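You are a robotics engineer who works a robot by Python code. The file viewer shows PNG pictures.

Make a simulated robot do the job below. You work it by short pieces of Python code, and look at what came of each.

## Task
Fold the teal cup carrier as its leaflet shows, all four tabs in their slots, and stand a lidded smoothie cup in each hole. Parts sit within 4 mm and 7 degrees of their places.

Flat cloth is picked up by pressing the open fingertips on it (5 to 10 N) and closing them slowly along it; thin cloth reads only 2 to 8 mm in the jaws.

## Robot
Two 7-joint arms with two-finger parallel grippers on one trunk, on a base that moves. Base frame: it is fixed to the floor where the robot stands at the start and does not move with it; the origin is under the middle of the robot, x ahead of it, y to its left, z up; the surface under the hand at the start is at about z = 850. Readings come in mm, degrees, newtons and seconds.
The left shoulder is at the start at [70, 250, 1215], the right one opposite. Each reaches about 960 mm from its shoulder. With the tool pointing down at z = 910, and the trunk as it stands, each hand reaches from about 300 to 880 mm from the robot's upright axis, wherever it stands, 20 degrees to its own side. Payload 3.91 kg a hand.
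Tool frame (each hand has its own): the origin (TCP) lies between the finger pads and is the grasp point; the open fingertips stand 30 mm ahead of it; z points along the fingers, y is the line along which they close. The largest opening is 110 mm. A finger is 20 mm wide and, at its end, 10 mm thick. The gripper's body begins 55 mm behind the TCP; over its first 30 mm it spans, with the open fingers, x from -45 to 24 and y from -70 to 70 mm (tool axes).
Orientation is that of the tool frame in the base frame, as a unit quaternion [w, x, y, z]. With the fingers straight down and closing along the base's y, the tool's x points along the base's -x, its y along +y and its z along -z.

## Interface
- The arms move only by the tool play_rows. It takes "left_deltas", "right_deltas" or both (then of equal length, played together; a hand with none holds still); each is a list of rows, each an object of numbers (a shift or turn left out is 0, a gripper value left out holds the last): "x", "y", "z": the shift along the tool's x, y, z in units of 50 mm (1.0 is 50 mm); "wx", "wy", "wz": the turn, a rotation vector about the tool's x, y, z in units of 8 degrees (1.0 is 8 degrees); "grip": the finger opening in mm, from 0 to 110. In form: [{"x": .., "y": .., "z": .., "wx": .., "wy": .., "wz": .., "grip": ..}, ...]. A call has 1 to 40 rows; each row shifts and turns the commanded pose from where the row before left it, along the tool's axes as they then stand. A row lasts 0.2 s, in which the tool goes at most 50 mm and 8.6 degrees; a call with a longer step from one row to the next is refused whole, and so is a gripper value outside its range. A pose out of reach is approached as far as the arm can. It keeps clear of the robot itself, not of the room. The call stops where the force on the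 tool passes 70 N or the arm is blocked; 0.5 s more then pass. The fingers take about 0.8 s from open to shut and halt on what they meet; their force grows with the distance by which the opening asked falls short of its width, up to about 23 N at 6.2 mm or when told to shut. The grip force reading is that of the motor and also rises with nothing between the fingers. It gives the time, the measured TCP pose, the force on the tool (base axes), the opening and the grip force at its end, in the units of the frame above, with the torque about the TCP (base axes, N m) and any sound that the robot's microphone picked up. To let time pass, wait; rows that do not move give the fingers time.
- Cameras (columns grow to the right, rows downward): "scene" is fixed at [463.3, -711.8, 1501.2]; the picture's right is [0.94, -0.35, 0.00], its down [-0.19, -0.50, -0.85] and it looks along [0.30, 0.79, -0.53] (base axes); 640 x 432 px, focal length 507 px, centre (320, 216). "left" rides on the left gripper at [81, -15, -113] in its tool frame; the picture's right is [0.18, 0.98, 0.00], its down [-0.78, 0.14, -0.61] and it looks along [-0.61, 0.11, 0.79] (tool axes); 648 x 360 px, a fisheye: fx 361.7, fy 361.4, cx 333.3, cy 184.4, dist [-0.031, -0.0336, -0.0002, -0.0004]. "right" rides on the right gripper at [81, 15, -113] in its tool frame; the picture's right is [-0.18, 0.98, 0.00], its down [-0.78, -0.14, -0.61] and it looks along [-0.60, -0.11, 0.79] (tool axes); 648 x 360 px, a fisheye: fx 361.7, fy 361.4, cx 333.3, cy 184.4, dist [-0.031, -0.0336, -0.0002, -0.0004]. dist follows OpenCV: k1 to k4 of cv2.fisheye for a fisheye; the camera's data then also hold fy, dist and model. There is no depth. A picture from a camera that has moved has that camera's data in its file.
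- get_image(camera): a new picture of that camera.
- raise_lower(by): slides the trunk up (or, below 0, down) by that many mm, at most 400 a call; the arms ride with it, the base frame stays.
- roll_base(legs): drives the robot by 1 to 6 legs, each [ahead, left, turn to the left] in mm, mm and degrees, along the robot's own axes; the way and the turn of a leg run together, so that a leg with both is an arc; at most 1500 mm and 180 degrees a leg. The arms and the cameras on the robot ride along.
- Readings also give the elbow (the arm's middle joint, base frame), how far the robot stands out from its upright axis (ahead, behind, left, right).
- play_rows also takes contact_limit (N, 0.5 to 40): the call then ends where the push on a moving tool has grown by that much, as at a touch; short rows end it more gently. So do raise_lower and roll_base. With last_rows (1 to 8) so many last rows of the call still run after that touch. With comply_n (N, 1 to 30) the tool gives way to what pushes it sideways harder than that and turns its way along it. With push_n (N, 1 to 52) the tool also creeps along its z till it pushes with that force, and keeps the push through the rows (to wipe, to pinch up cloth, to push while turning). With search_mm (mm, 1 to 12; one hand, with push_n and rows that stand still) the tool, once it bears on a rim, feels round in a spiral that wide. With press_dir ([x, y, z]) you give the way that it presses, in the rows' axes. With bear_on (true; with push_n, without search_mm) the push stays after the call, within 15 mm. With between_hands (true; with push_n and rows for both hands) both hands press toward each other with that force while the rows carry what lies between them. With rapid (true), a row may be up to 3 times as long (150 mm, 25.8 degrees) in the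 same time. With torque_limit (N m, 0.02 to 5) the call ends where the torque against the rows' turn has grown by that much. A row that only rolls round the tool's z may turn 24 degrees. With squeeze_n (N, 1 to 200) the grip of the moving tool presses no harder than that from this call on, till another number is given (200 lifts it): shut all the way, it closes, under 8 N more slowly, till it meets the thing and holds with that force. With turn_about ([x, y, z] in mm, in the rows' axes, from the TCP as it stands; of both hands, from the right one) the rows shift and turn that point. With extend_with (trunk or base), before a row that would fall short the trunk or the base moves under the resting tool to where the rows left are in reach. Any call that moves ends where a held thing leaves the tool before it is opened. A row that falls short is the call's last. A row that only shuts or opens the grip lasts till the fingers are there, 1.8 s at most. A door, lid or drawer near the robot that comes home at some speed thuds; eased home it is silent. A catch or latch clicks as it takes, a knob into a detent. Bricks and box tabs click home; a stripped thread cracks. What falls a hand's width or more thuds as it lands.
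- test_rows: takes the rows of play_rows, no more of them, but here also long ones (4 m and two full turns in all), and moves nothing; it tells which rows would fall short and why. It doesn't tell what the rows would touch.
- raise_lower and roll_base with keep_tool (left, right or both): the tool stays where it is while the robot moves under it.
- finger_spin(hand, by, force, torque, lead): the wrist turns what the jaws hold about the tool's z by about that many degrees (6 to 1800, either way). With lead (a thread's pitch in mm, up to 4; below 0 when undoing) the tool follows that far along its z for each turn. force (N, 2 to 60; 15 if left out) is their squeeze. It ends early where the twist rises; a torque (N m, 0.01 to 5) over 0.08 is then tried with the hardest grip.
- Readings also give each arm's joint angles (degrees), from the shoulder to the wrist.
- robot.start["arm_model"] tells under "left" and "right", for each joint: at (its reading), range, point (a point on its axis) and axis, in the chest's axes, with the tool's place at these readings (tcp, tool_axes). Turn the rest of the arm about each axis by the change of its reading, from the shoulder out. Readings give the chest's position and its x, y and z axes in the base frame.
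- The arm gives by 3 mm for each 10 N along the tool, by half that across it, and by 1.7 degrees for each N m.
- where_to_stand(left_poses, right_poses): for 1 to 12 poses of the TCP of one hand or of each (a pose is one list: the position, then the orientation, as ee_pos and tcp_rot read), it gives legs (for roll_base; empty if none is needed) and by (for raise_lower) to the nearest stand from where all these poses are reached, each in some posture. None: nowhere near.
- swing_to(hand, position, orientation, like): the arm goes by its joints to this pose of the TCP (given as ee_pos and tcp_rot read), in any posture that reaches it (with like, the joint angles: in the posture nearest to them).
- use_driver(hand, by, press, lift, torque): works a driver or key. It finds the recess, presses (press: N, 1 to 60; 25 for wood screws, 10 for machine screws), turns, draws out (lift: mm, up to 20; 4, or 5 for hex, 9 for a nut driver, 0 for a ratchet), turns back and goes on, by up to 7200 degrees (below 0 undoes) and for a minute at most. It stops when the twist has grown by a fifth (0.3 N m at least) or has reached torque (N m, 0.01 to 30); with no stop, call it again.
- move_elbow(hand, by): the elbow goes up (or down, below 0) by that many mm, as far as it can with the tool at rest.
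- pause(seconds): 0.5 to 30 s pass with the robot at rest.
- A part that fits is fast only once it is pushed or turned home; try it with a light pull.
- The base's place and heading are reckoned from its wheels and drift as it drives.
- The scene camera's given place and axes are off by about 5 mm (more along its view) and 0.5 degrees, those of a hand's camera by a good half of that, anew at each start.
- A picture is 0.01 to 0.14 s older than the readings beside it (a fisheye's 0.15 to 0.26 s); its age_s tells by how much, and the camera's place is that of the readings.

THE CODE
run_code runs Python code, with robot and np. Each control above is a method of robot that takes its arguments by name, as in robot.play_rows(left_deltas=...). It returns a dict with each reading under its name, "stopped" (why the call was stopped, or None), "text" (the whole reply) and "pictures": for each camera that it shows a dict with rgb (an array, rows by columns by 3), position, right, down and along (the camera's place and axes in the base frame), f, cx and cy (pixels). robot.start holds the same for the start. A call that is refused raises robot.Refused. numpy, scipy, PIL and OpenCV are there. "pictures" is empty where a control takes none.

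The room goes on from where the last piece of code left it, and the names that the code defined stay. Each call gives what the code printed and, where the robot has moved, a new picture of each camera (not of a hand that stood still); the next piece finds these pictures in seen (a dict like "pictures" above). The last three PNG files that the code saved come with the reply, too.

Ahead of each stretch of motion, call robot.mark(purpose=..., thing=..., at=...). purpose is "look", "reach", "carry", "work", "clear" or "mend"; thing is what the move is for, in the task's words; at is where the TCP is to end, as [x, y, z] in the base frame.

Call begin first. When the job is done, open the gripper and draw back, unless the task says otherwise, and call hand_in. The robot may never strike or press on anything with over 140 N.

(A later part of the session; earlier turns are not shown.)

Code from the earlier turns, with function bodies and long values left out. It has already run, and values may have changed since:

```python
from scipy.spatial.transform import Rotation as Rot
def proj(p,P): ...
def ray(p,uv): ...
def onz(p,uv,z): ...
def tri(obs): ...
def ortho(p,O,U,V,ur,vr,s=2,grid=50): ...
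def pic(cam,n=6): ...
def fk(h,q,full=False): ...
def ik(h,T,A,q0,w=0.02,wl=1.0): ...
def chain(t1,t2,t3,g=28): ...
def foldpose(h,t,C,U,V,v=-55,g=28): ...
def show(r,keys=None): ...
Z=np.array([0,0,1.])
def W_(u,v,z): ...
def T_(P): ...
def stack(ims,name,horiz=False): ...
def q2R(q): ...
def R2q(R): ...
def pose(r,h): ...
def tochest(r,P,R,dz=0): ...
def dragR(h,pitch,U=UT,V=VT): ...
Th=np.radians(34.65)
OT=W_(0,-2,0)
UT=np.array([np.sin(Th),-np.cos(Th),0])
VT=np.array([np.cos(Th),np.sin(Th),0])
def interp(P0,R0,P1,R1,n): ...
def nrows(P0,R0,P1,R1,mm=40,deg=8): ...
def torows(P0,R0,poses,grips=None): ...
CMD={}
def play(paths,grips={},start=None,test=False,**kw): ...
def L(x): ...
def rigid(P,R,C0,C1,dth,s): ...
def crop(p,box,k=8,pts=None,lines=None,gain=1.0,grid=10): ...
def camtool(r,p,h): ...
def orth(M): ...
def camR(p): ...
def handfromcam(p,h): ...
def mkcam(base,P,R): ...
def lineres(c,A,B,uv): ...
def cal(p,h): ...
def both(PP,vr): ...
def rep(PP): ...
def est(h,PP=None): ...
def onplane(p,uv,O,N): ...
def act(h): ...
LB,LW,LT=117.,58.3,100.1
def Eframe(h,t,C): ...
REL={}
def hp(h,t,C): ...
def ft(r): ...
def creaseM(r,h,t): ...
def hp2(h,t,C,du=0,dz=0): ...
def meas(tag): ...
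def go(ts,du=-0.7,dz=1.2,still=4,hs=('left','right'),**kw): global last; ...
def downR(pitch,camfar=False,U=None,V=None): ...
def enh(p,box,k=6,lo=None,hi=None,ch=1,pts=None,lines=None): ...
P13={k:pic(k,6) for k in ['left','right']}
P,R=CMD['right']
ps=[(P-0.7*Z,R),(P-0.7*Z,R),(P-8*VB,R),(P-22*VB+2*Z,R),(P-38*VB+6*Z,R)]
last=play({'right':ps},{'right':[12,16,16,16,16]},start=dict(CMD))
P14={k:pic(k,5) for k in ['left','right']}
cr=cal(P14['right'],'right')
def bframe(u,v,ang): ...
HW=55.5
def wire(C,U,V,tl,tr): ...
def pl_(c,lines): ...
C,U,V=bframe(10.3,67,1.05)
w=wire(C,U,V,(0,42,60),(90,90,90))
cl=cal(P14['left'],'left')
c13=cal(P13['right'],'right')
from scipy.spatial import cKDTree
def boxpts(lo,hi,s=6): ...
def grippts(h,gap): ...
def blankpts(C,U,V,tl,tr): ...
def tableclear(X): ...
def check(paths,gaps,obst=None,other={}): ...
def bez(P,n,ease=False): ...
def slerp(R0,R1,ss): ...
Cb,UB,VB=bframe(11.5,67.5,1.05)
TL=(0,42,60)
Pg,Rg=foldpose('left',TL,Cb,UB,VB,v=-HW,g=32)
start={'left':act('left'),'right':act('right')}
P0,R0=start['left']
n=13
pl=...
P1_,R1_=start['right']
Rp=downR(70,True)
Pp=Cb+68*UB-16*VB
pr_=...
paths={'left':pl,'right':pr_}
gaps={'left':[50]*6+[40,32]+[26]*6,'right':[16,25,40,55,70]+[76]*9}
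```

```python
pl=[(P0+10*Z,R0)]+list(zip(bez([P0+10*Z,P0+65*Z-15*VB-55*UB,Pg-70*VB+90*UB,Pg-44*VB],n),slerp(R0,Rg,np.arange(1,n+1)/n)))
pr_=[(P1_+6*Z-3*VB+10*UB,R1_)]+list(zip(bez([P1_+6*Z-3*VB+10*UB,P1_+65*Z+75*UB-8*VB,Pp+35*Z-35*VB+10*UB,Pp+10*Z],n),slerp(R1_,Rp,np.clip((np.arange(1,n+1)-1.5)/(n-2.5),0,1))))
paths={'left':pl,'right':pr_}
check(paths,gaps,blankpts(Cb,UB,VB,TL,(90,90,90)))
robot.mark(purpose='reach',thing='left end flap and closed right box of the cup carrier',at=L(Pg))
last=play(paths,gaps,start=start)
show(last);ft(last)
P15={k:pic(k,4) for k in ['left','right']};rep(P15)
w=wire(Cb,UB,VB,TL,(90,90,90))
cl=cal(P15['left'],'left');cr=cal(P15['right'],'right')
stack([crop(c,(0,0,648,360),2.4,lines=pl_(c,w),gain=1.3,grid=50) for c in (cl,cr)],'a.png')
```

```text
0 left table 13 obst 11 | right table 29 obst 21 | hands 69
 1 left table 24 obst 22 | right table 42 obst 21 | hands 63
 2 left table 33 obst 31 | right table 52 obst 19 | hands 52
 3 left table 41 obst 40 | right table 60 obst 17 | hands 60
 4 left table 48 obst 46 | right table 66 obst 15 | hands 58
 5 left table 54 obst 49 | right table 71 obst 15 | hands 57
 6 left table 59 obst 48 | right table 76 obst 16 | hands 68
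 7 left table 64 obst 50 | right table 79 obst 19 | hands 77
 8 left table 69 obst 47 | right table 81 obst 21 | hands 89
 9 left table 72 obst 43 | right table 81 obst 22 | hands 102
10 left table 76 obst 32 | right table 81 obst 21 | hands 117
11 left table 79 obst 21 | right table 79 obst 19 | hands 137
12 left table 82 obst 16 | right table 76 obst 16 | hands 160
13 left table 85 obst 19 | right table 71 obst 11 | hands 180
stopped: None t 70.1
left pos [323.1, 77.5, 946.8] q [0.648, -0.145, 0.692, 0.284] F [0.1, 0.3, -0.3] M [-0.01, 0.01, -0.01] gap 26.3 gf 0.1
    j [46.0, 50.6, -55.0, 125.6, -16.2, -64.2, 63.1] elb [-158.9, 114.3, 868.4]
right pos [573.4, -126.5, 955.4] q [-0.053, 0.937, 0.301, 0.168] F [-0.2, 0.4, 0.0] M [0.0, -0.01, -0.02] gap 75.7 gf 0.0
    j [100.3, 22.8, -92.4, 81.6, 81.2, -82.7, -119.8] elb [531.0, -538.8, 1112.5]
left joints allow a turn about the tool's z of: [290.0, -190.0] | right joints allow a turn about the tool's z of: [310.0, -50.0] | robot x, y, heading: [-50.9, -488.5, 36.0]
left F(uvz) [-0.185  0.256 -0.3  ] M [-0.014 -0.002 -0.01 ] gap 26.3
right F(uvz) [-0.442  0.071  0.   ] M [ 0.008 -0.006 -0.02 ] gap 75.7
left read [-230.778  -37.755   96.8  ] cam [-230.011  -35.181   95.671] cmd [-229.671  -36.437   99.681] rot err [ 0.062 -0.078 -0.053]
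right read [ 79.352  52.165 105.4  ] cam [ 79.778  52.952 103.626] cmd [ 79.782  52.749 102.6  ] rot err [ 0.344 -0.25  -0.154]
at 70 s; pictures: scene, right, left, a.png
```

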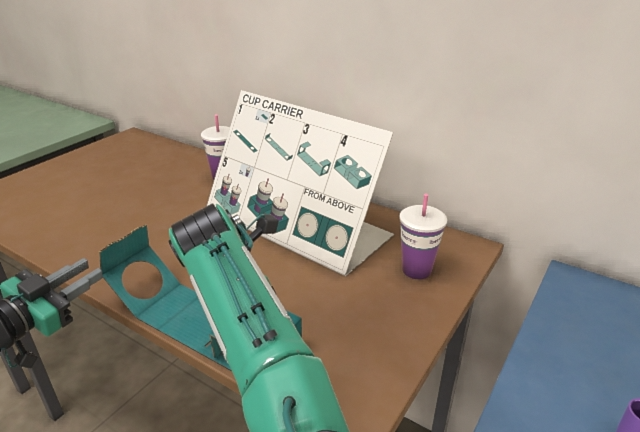

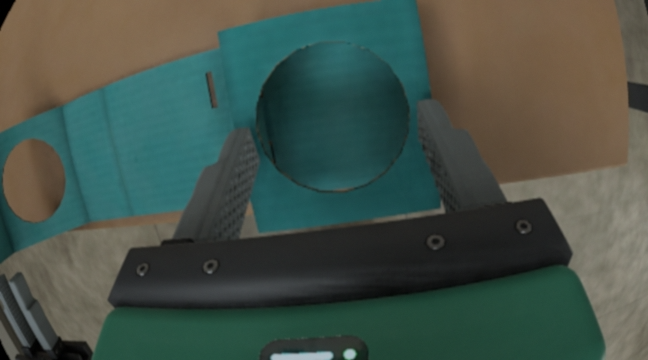

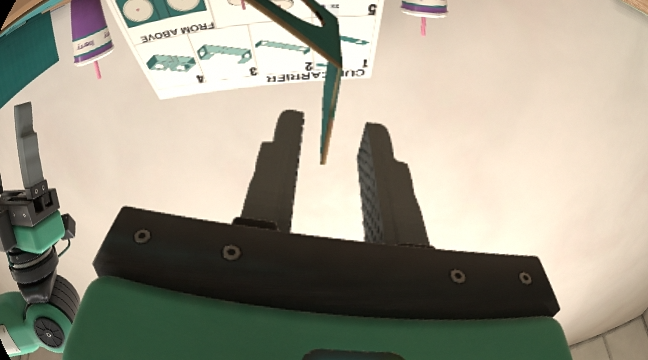

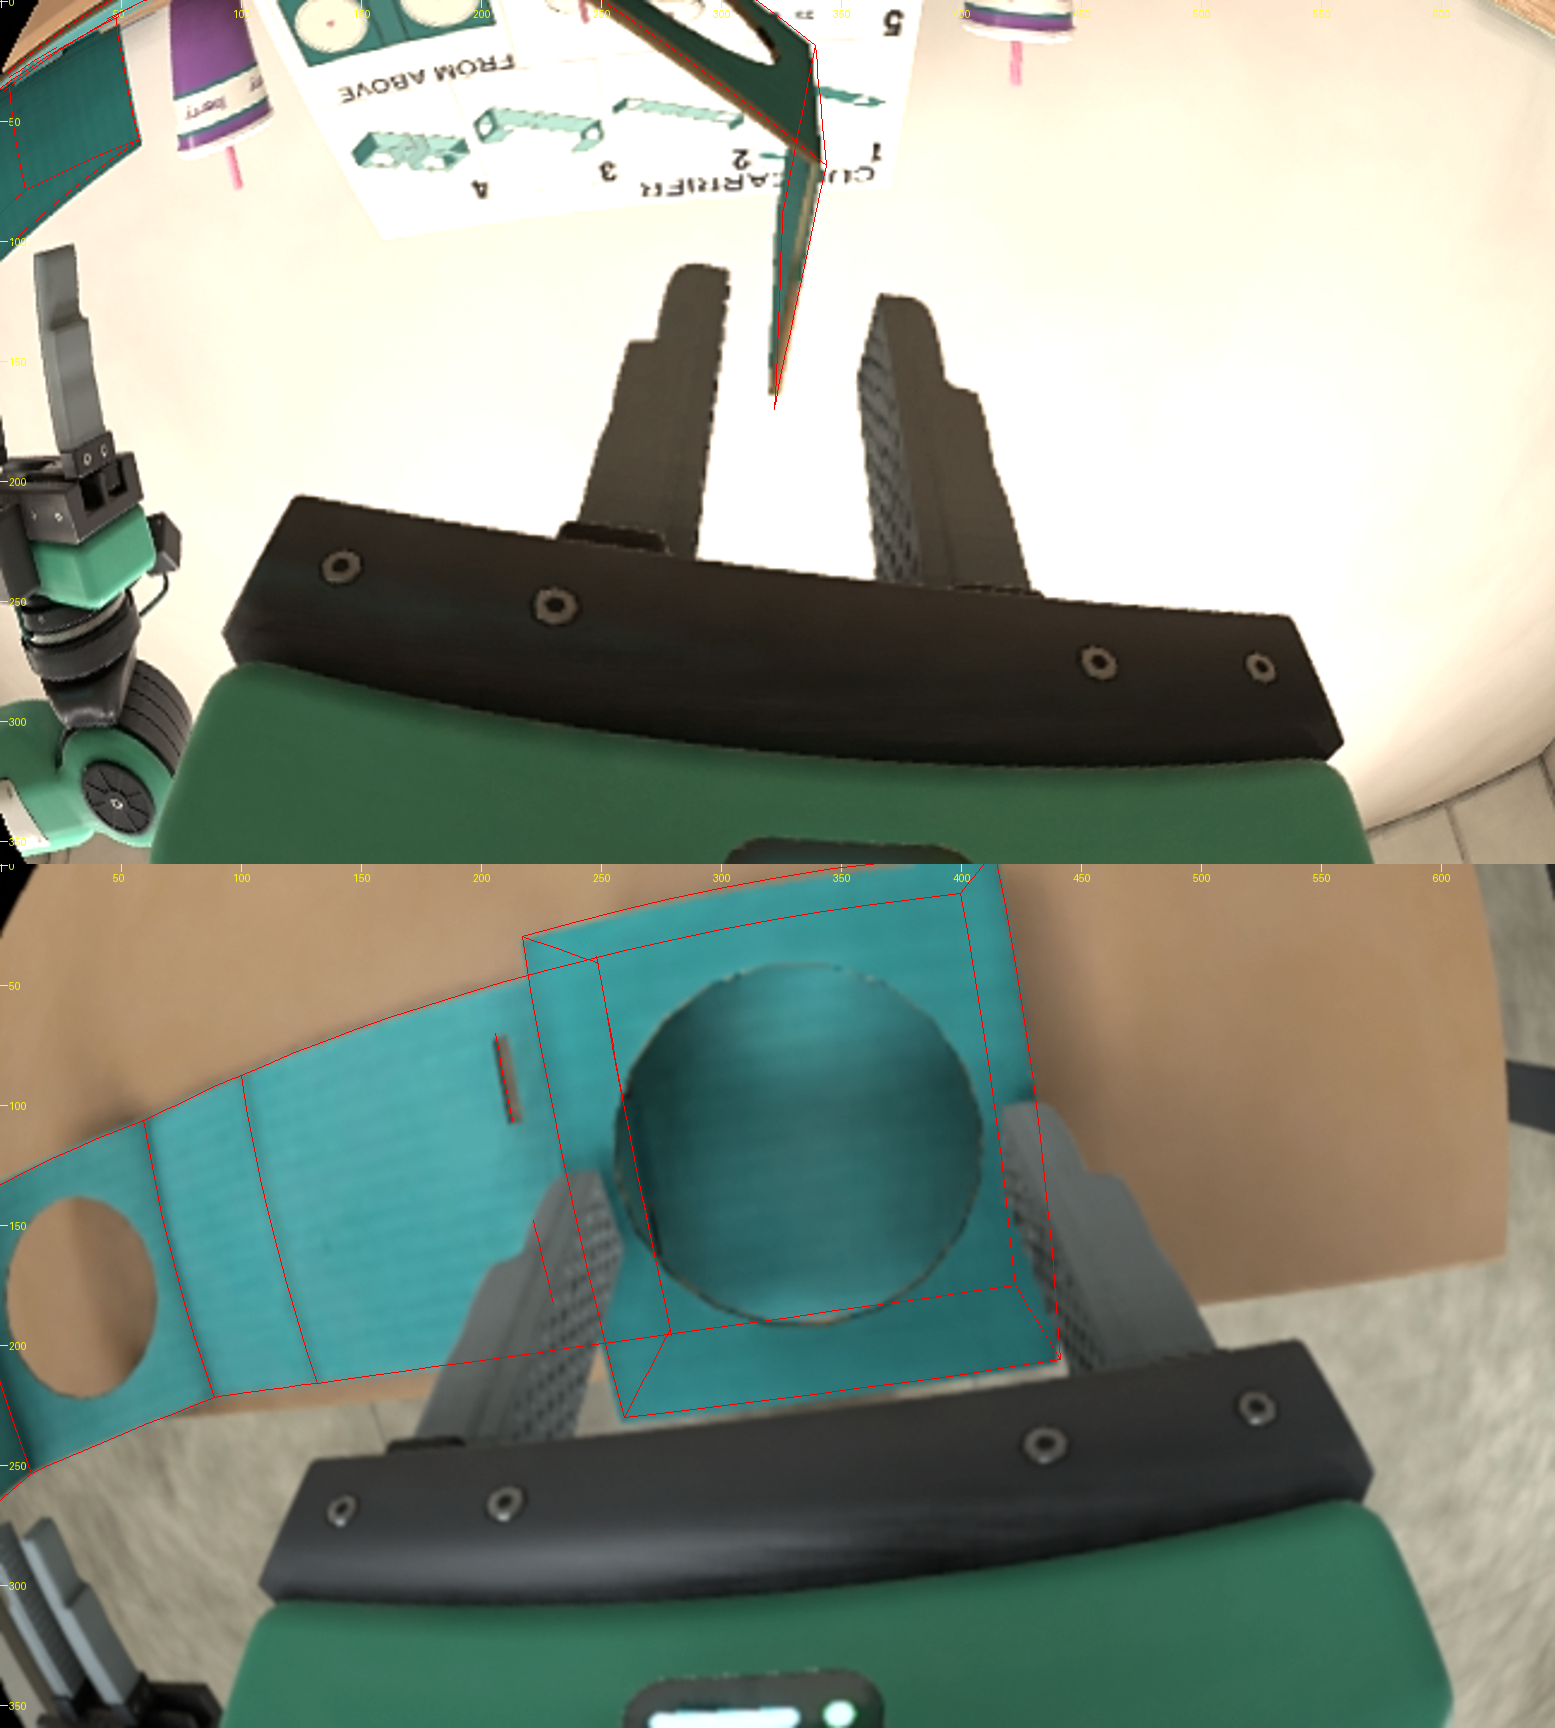

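```python
robot.mark(purpose='work',thing='closed right box of the cup carrier',at=L(Pp))
P,R=CMD['right']
last=play({'right':[(P-5*Z,R),(P-8.5*Z,R)]},start=dict(CMD))
last=robot.play_rows(right_deltas=[{'z':0}]*7,push_n=9,bear_on=True,press_dir=L(R.T@(-Z)))
show(last);ft(last)
P16={k:pic(k,4) for k in ['left','right']};rep(P16)
cl=cal(P16['left'],'left');cr=cal(P16['right'],'right')
stack([ortho(cl,Cb-HW*VB,UB,Z,(-300,-180),(40,150),s=7,grid=10),ortho(cr,Cb+1.3*Z,UB,VB,(-190,20),(-60,60),s=4.5,grid=10)],'a.png',True)
```

```text
stopped: None t 72.4
left pos [322.7, 77.5, 946.7] q [0.647, -0.146, 0.692, 0.285] F [0.0, 0.5, 0.0] M [0.02, 0.0, -0.03] gap 26.3 gf 0.1
    j [46.0, 50.5, -55.1, 125.5, -16.2, -64.1, 63.1] elb [-158.9, 114.3, 868.4]
right pos [573.7, -126.2, 942.5] q [-0.055, 0.936, 0.302, 0.172] F [-1.0, -0.2, 9.4] M [0.0, -0.01, 0.03] gap 75.6 gf 0.1
    j [99.2, 22.9, -92.6, 82.0, 80.1, -81.7, -119.4] elb [531.8, -536.3, 1103.7]
right joints allow a turn about the tool's z of: [310.0, -50.0] | robot x, y, heading: [-50.9, -488.6, 36.0]
left F(uvz) [-0.406  0.292  0.   ] M [ 0.012  0.016 -0.03 ] gap 26.3
right F(uvz) [-0.421 -0.929  9.4  ] M [ 0.008 -0.006  0.03 ] gap 75.6
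left read [-231.005  -38.084   96.7  ] cam [-230.327  -35.476   95.604] cmd [-229.671  -36.437   99.681] rot err [ 0.078 -0.106 -0.071]
right read [79.276 52.582 92.5  ] cam [78.837 53.312 92.247] cmd [79.782 52.749 94.1  ] rot err [ 0.612 -0.279 -0.118]
at 72 s; pictures: scene, right, a.png
```

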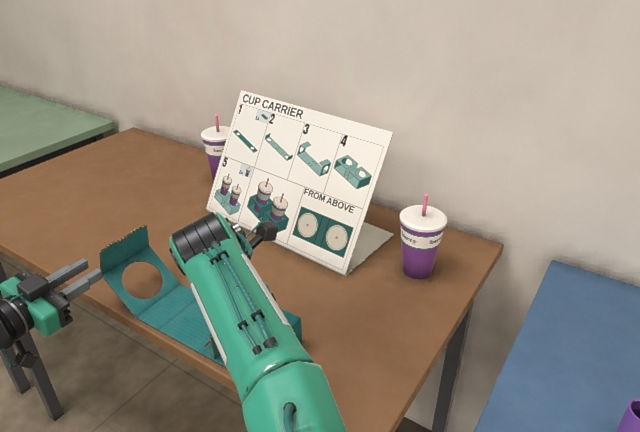

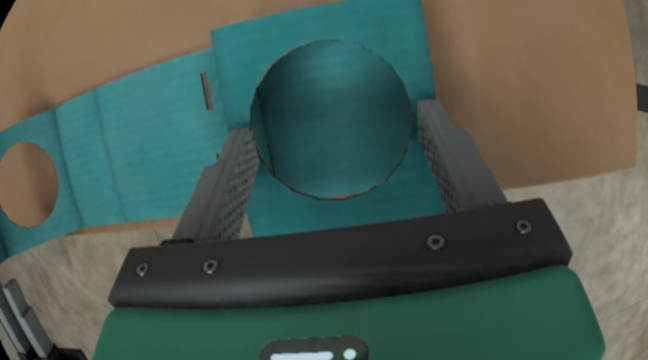

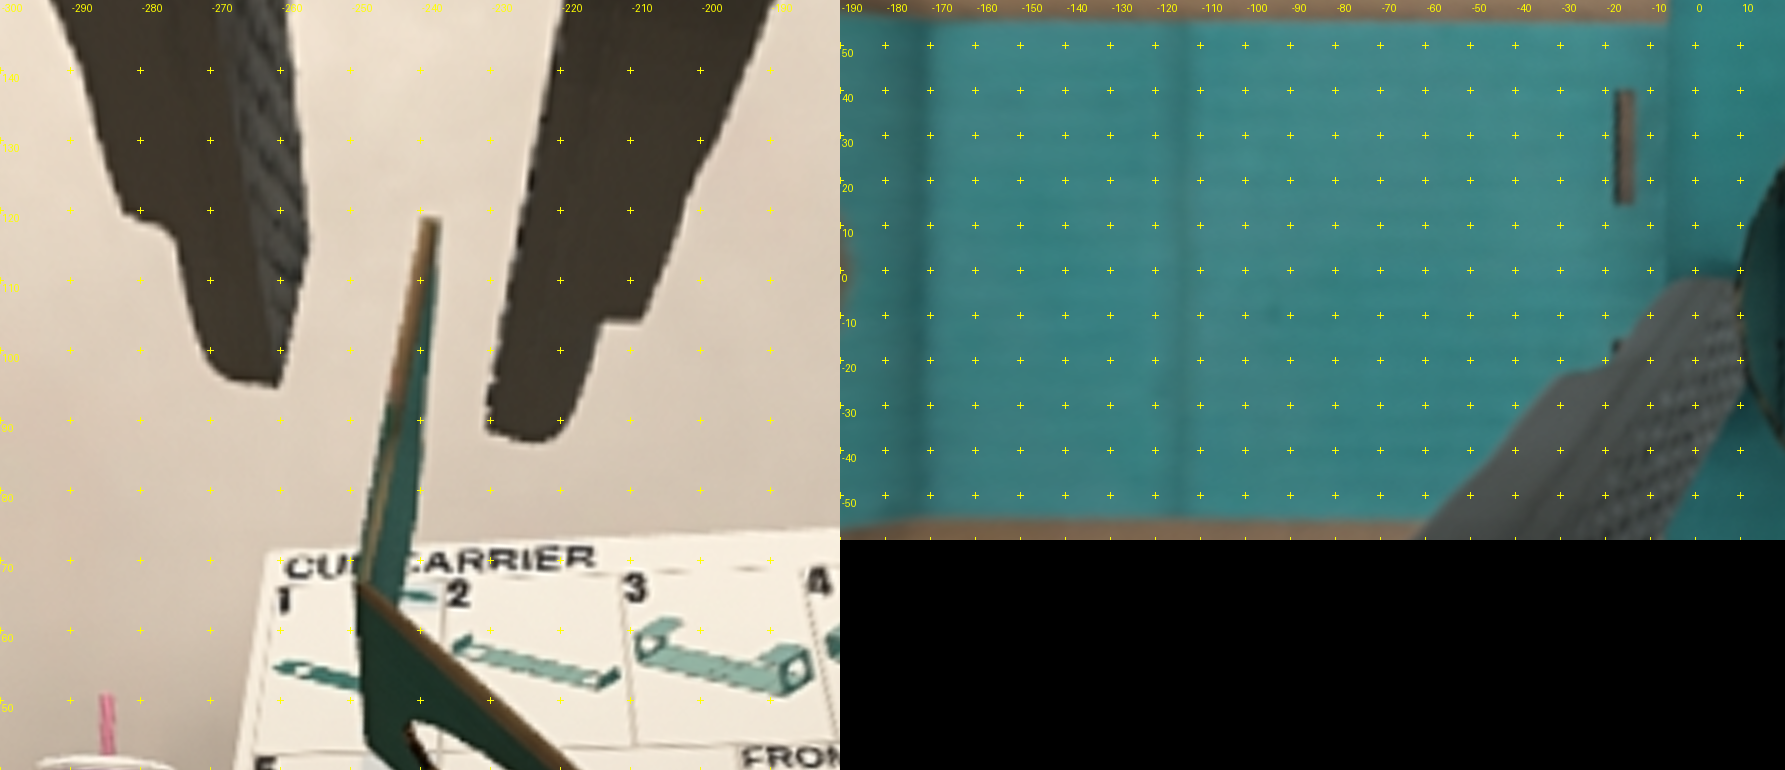

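```python
Cb=Cb+1.3*UB
TL=(0,42,59)
Pg,Rg=foldpose('left',TL,Cb,UB,VB,v=-HW,g=32)
robot.mark(purpose='reach',thing='left end flap of the cup carrier',at=L(Pg))
st=act('left')
ps=[(Pg-30*VB,Rg),(Pg-14*VB,Rg),(Pg-3*VB,Rg),(Pg,Rg),(Pg,Rg)]
last=play({'left':ps},{'left':[24,22,18,12,8]},start={'left':st})
last=robot.play_rows(left_deltas=[{'grip':0}])
show(last);ft(last)
P17={k:pic(k,4) for k in ['left']};rep(P17)
cl=cal(P17['left'],'left')
ortho(cl,Cb-HW*VB,UB,Z,(-300,-180),(20,130),s=7,grid=10).save('a.png')
```

```text
stopped: None t 74.4
left pos [360.7, 101.9, 951.9] q [0.647, -0.152, 0.692, 0.281] F [-0.1, 0.2, 0.8] M [0.0, -0.02, 0.0] gap 2.3 gf 23.1
    j [49.7, 47.4, -55.3, 118.5, -13.8, -60.6, 62.4] elb [-132.7, 117.4, 870.0]
right pos [573.8, -126.2, 942.5] q [-0.054, 0.936, 0.302, 0.171] F [-1.6, -0.6, 9.9] M [0.03, -0.01, 0.04] gap 75.6 gf 0.9
    j [99.3, 22.9, -92.6, 81.9, 80.2, -81.8, -119.5] elb [531.0, -539.0, 1104.9]
left joints allow a turn about the tool's z of: [290.0, -190.0] | robot x, y, heading: [-50.9, -488.5, 36.0]
left F(uvz) [-0.221  0.035  0.8  ] M [ 0.016 -0.012  0.   ] gap 2.3
right F(uvz) [-0.446 -1.649  9.9  ] M [0.026 0.019 0.04 ] gap 75.6
left read [-229.472    7.049  101.9  ] cam [-228.21     6.103  102.781] cmd [-229.725    7.57    99.792] rot err [-0.149  0.046 -0.118]
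at 74 s; pictures: scene, left, a.png
```

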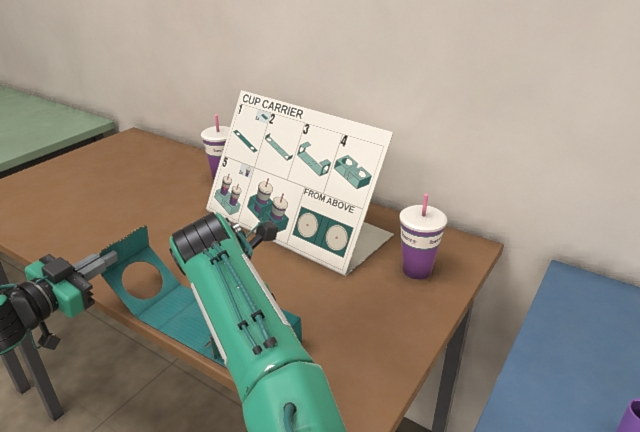

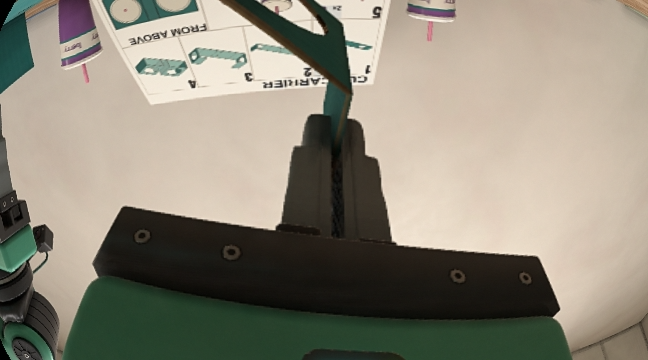

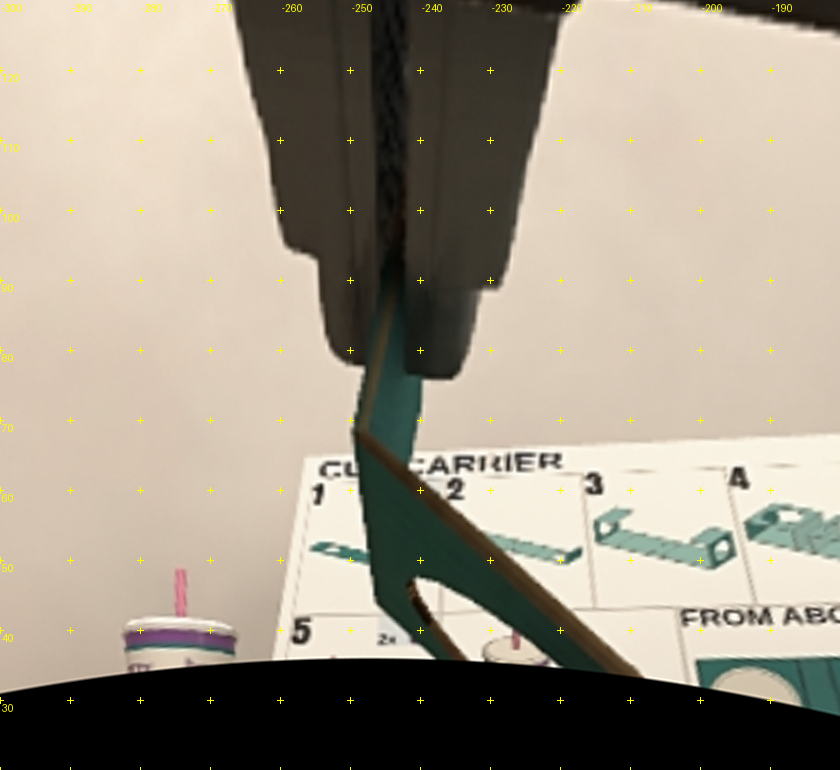

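```python
P,R=handfromcam(P17['left'],'left')
TL=(0,42.9,58.2)
Pe,Re=Eframe('left',TL,Cb);REL['left']=[Re.T@(P-Pe),Re.T@R];print(REL['left'][0],np.degrees(Rot.from_matrix(REL['left'][1]).as_rotvec()))
REL['left'][0][0]=-33.4;REL['left'][0][1]=0;REL['left'][1]=np.eye(3)
ts=[]
for s in np.linspace(0,1,12)[1:]:ts.append((0,42.9+47.1*s,58.2+31.8*s))
ts=[(0,44.5,59.5)]+ts+[(t,90,90) for t in (5,11,18,25,32,39,46,53,60,66,72)]
ps=[hp2('left',t,Cb,0.3,1.0) for t in ts]
Pf,Rf=hp('left',(90,90,90),Cb)
ps+=interp(*ps[-1],Pf+15*Z,Rf,4)
rb=blankpts(Cb,UB,VB,(0,0,0),(90,90,90));rb=rb[(rb[:,2]>856)]
check({'left':ps[10:]},{'left':2.5},rb,other={'right':(*act('right'),76)})
print(play({'left':ps},start={'left':(P,R)},test=True)['text'])
psL=ps;stL=(P,R)
```

```text
[-33.877  -0.011 -56.994] [ 0.144  0.123 -0.051]
 0 left table 55 obst 127 | hands 108
 1 left table 53 obst 127 | hands 94
 2 left table 52 obst 122 | hands 80
 3 left table 51 obst 115 | hands 63
 4 left table 49 obst 106 | hands 47
 5 left table 47 obst 96 | hands 34
 6 left table 45 obst 85 | hands 31
 7 left table 44 obst 74 | hands 31
 8 left table 43 obst 65 | hands 30
 9 left table 42 obst 56 | hands 28
10 left table 42 obst 42 | hands 32
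11 left table 42 obst 33 | hands 37
12 left table 41 obst 27 | hands 37
13 left table 39 obst 24 | hands 35
14 left table 37 obst 22 | hands 34
15 left table 34 obst 19 | hands 31
16 left table 31 obst 17 | hands 28
every row is in reach
at 74 s; pictures: scene
```

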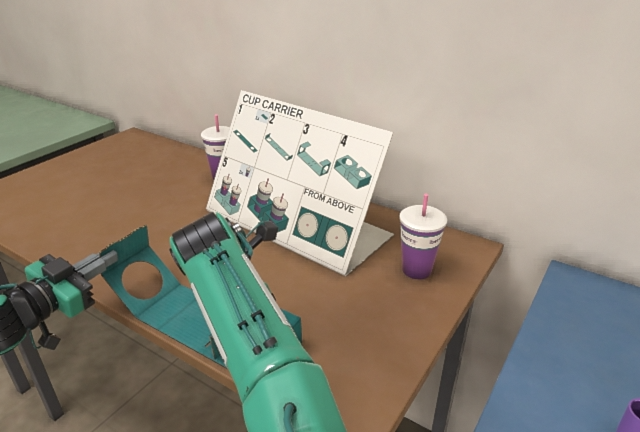

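```python
robot.mark(purpose='work',thing='left tabs of the cup carrier',at=L(Pf))
ps=[(p+(0.6*Z if i<14 else 0),r) for i,(p,r) in enumerate(psL)]
last=play({'left':ps[:17]},start={'left':stL})
show(last);ft(last)
if not last['stopped'] and np.linalg.norm(last['left_wrist_force'])<9:
    last=play({'left':ps[17:]+[ps[-1]]*3},start=dict(CMD))
    show(last);ft(last)
P18={k:pic(k,5) for k in ['left','right']};rep(P18)
cl=cal(P18['left'],'left');cr=cal(P18['right'],'right')
stack([ortho(cl,Cb+1.3*Z,UB,VB,(-150,150),(-70,70),s=5,grid=10),ortho(cl,Cb-HW*VB,UB,Z,(-150,150),(-15,90),s=5,grid=10)],'a.png')
crop(P18['right'],(150,20,290,200),6,gain=1.5).save('b.png')
```

```text
stopped: None t 78.2
left pos [452.6, -26.6, 948.7] q [0.136, 0.483, 0.516, 0.694] F [-2.4, -0.7, -2.5] M [-0.08, -0.17, -0.07] gap 2.3 gf 22.7
    j [80.3, 30.2, -93.6, 112.0, -12.0, -82.2, -27.2] elb [29.7, 112.2, 984.9]
right pos [573.4, -126.8, 942.9] q [-0.056, 0.937, 0.298, 0.171] F [1.8, -0.2, 10.2] M [0.12, 0.09, -0.05] gap 75.6 gf 0.0
    j [99.2, 23.1, -92.5, 82.1, 80.2, -81.7, -119.2] elb [531.0, -541.1, 1102.9]
left joints allow a turn about the tool's z of: [190.0, -240.0] | robot x, y, heading: [-50.9, -488.6, 36.0]
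left F(uvz) [-0.832 -2.357 -2.5  ] M [ 0.091 -0.164 -0.07 ] gap 2.3
right F(uvz) [ 1.213  1.345 10.2  ] M [-0.003  0.15  -0.05 ] gap 75.6
stopped: None t 80.8
left pos [493.0, -82.5, 889.6] q [-0.218, 0.67, 0.215, 0.676] F [-2.6, 0.4, -0.7] M [-0.01, -0.31, -0.14] gap 2.3 gf 22.9
    j [89.4, 16.3, -113.5, 103.4, -7.8, -88.4, -67.2] elb [112.9, 62.9, 1036.1]
right pos [573.9, -126.7, 942.5] q [-0.053, 0.937, 0.299, 0.172] F [1.8, 0.8, 8.7] M [0.06, -0.11, -0.04] gap 75.6 gf 0.5
    j [99.2, 23.0, -92.7, 82.1, 79.9, -81.6, -119.2] elb [533.4, -538.6, 1106.4]
left joints allow a turn about the tool's z of: [140.0, -290.0] | robot x, y, heading: [-50.9, -488.6, 36.0]
left F(uvz) [-1.842 -1.878 -0.7  ] M [ 0.246 -0.189 -0.14 ] gap 2.3
right F(uvz) [0.401 1.929 8.7  ] M [ 0.124 -0.015 -0.04 ] gap 75.6
left read [-2.557 11.041 39.6  ] cam [-3.106 12.15  37.705] cmd [-3.053 10.23  41.3  ] rot err [0.48  0.214 0.109]
right read [79.801 52.463 92.5  ] cam [80.264 53.43  91.263] cmd [79.782 52.749 94.1  ] rot err [ 0.761 -0.241 -0.301]
at 81 s; pictures: scene, left, a.png, b.png
```

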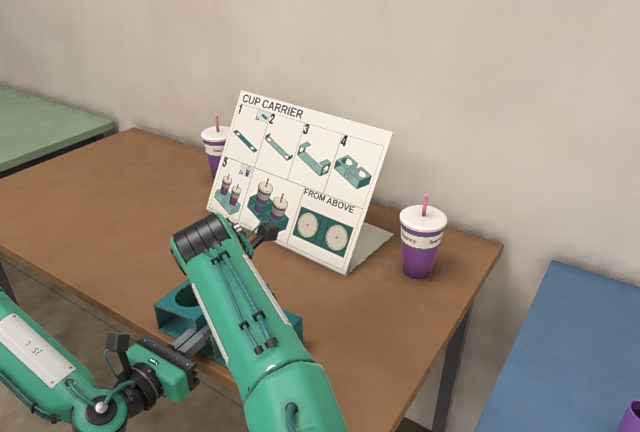

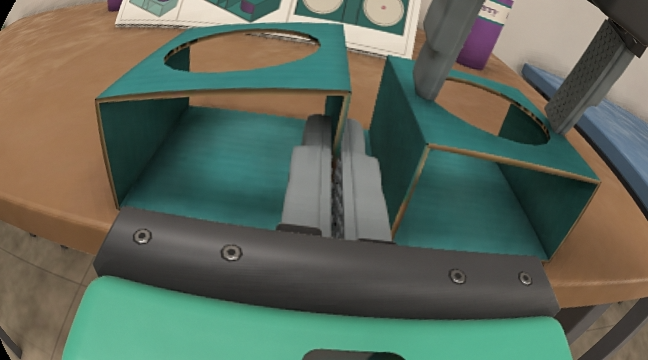

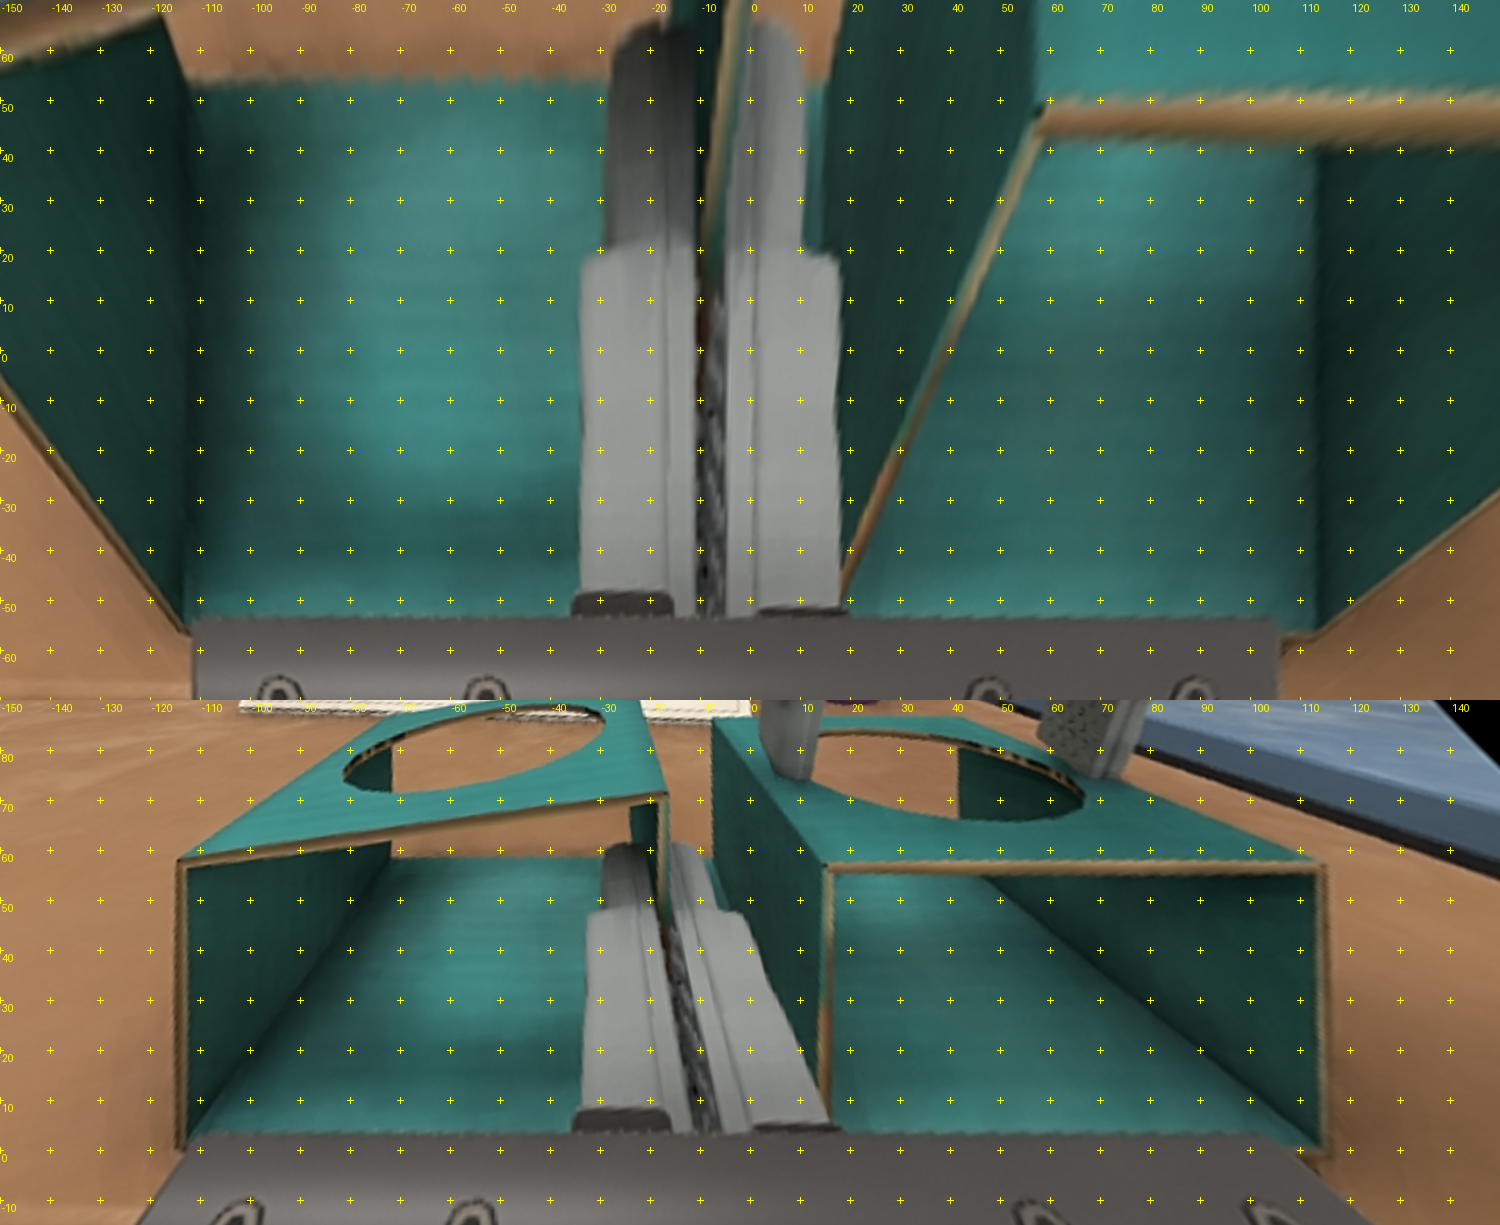

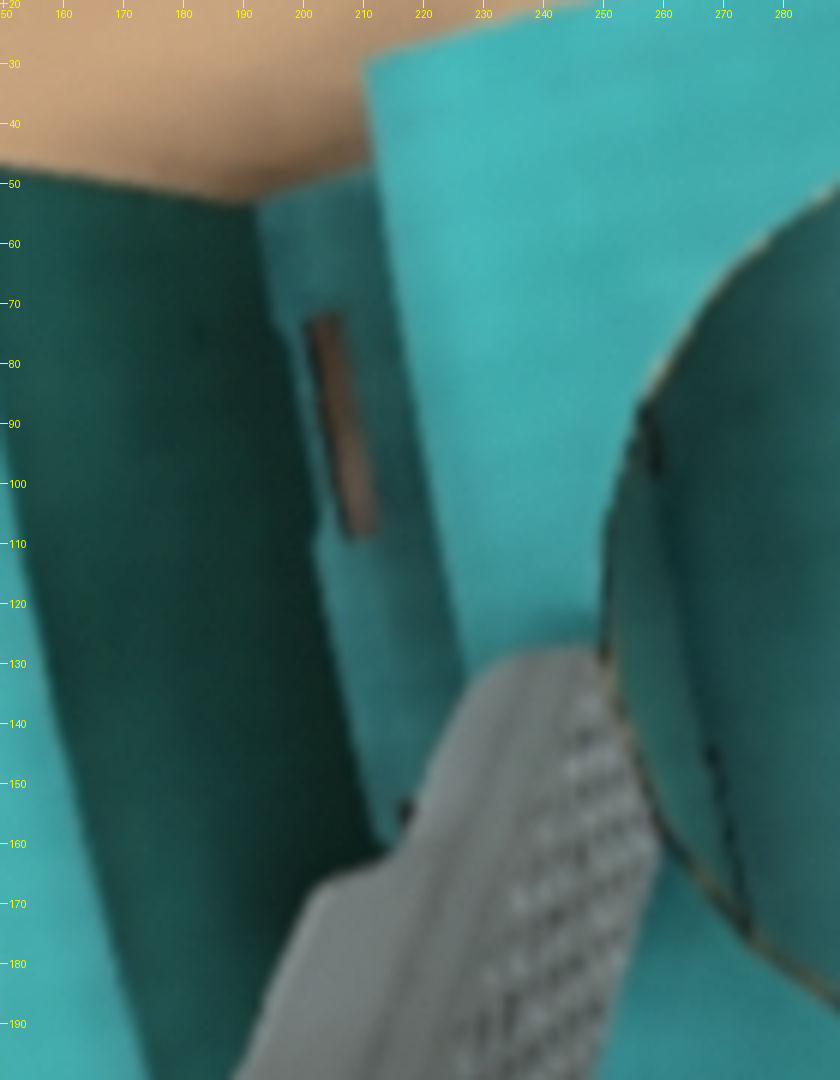

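```python
P,R=CMD['left'];P=P+0.7*UB-0.5*VB
ps=[(P-d*Z,R) for d in (3,6,8.5)]+[(P-8.5*Z,R)]*2
last=play({'left':ps},start=dict(CMD),contact_limit=5)
show(last);ft(last)
P19={k:pic(k,6) for k in ['left','right']};rep(P19)
cl=cal(P19['left'],'left')
ortho(cl,Cb-HW*VB,UB,Z,(-150,150),(-15,90),s=5,grid=10).save('a.png')
crop(P19['right'],(180,40,240,130),10,gain=1.8).save('b.png')
```

```text
stopped: None t 82.0
left pos [492.4, -81.4, 881.0] q [-0.218, 0.671, 0.216, 0.675] F [-2.2, -0.7, 0.2] M [0.09, -0.23, -0.14] gap 2.3 gf 22.9
    j [88.7, 16.0, -113.9, 102.8, -8.6, -88.4, -66.7] elb [112.8, 61.4, 1028.6]
right pos [573.9, -126.7, 942.5] q [-0.053, 0.937, 0.299, 0.172] F [2.3, 1.6, 8.7] M [0.04, -0.05, -0.07] gap 75.6 gf 0.7
    j [99.2, 22.9, -92.7, 82.1, 79.9, -81.6, -119.2] elb [527.6, -541.2, 1106.8]
left joints allow a turn about the tool's z of: [140.0, -300.0] | robot x, y, heading: [-50.9, -488.6, 36.0]
left F(uvz) [-0.715 -2.195  0.2  ] M [ 0.239 -0.061 -0.14 ] gap 2.3
right F(uvz) [0.043 2.801 8.7  ] M [ 0.064  0.003 -0.07 ] gap 75.6
left read [-3.803 11.173 31.   ] cam [-3.176 10.636 30.634] cmd [-2.344  9.743 32.8  ] rot err [ 0.436  0.131 -0.102]
right read [79.801 52.463 92.5  ] cam [80.342 53.381 91.261] cmd [79.782 52.749 94.1  ] rot err [ 0.766 -0.236 -0.289]
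at 82 s; pictures: scene, left, a.png, b.png
```

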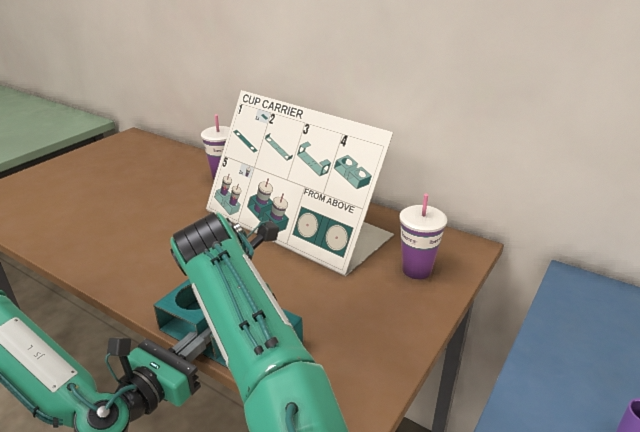

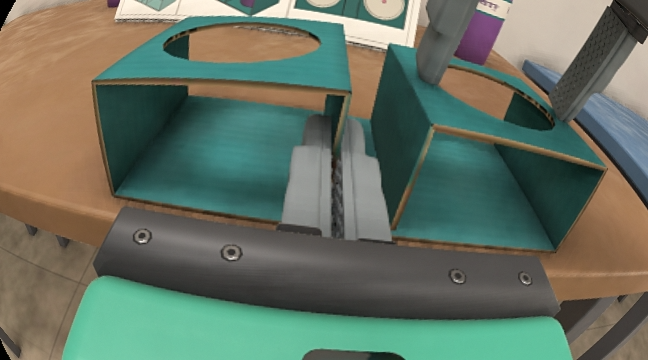

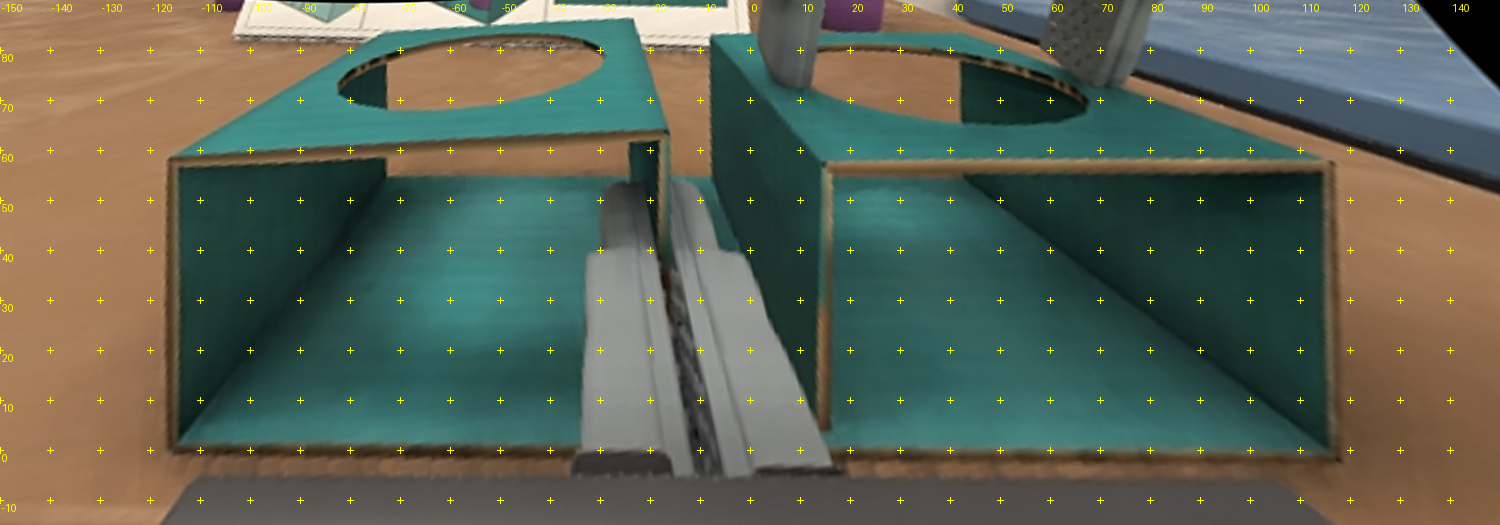

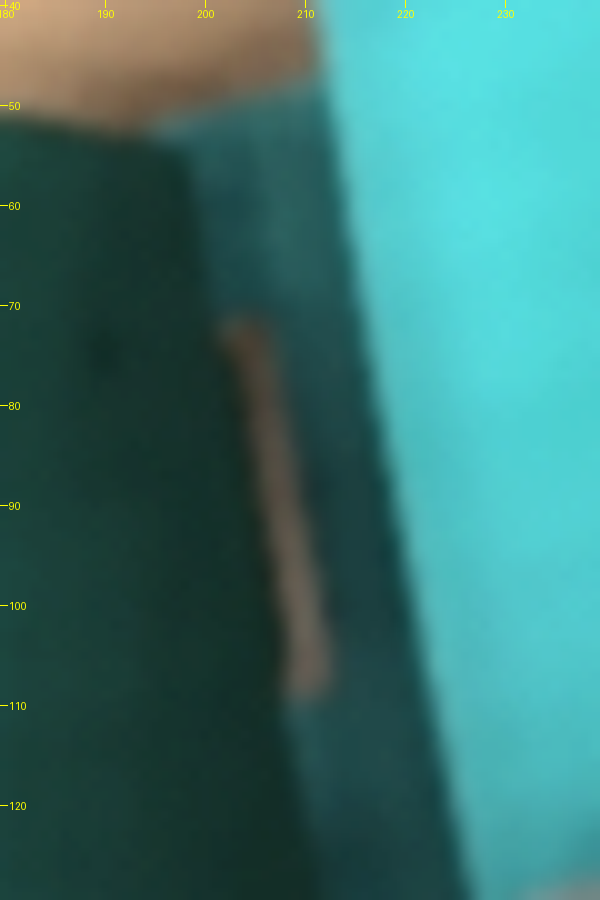

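```python
P,R=CMD['left'];P=P+0.5*UB-0.4*VB
ps=[(P-d*Z,R) for d in (1,2,3,4,5,6,7,7.7)]+[(P-7.7*Z,R)]*3
last=play({'left':ps},start=dict(CMD),contact_limit=9)
show(last);ft(last)
P20={k:pic(k,6) for k in ['left','right']};rep(P20)
cl=cal(P20['left'],'left')
ortho(cl,Cb-HW*VB,UB,Z,(-150,150),(-15,90),s=5,grid=10).save('a.png')
crop(P20['right'],(180,40,240,130),10,gain=1.8).save('b.png')
```

```text
stopped: None t 84.4
left pos [494.2, -83.6, 875.8] q [-0.219, 0.671, 0.213, 0.676] F [-1.7, -0.1, 2.8] M [0.2, -0.13, -0.12] gap 2.3 gf 23.0
    j [88.1, 15.7, -114.2, 102.3, -9.0, -88.5, -66.6] elb [116.9, 60.5, 1026.8]
right pos [573.9, -126.8, 942.5] q [-0.053, 0.937, 0.3, 0.173] F [1.9, 0.9, 8.3] M [0.03, -0.1, 0.01] gap 75.6 gf 0.3
    j [99.2, 23.0, -92.7, 82.1, 79.9, -81.6, -119.2] elb [527.6, -541.2, 1106.8]
left joints allow a turn about the tool's z of: [140.0, -300.0] | robot x, y, heading: [-50.9, -488.5, 36.0] | heard: click, click
left F(uvz) [-0.911 -1.439  2.8  ] M [ 0.222  0.087 -0.12 ] gap 2.3
right F(uvz) [0.378 2.068 8.3  ] M [ 0.099 -0.034  0.01 ] gap 75.6
left read [-0.97  11.403 25.8  ] cam [-1.351 11.472 23.342] cmd [-1.837  9.352 25.1  ] rot err [ 0.417  0.379 -0.045]
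right read [79.883 52.406 92.5  ] cam [80.362 53.303 91.352] cmd [79.782 52.749 94.1  ] rot err [ 0.773 -0.255 -0.24 ]
at 84 s; pictures: scene, left, a.png, b.png
```

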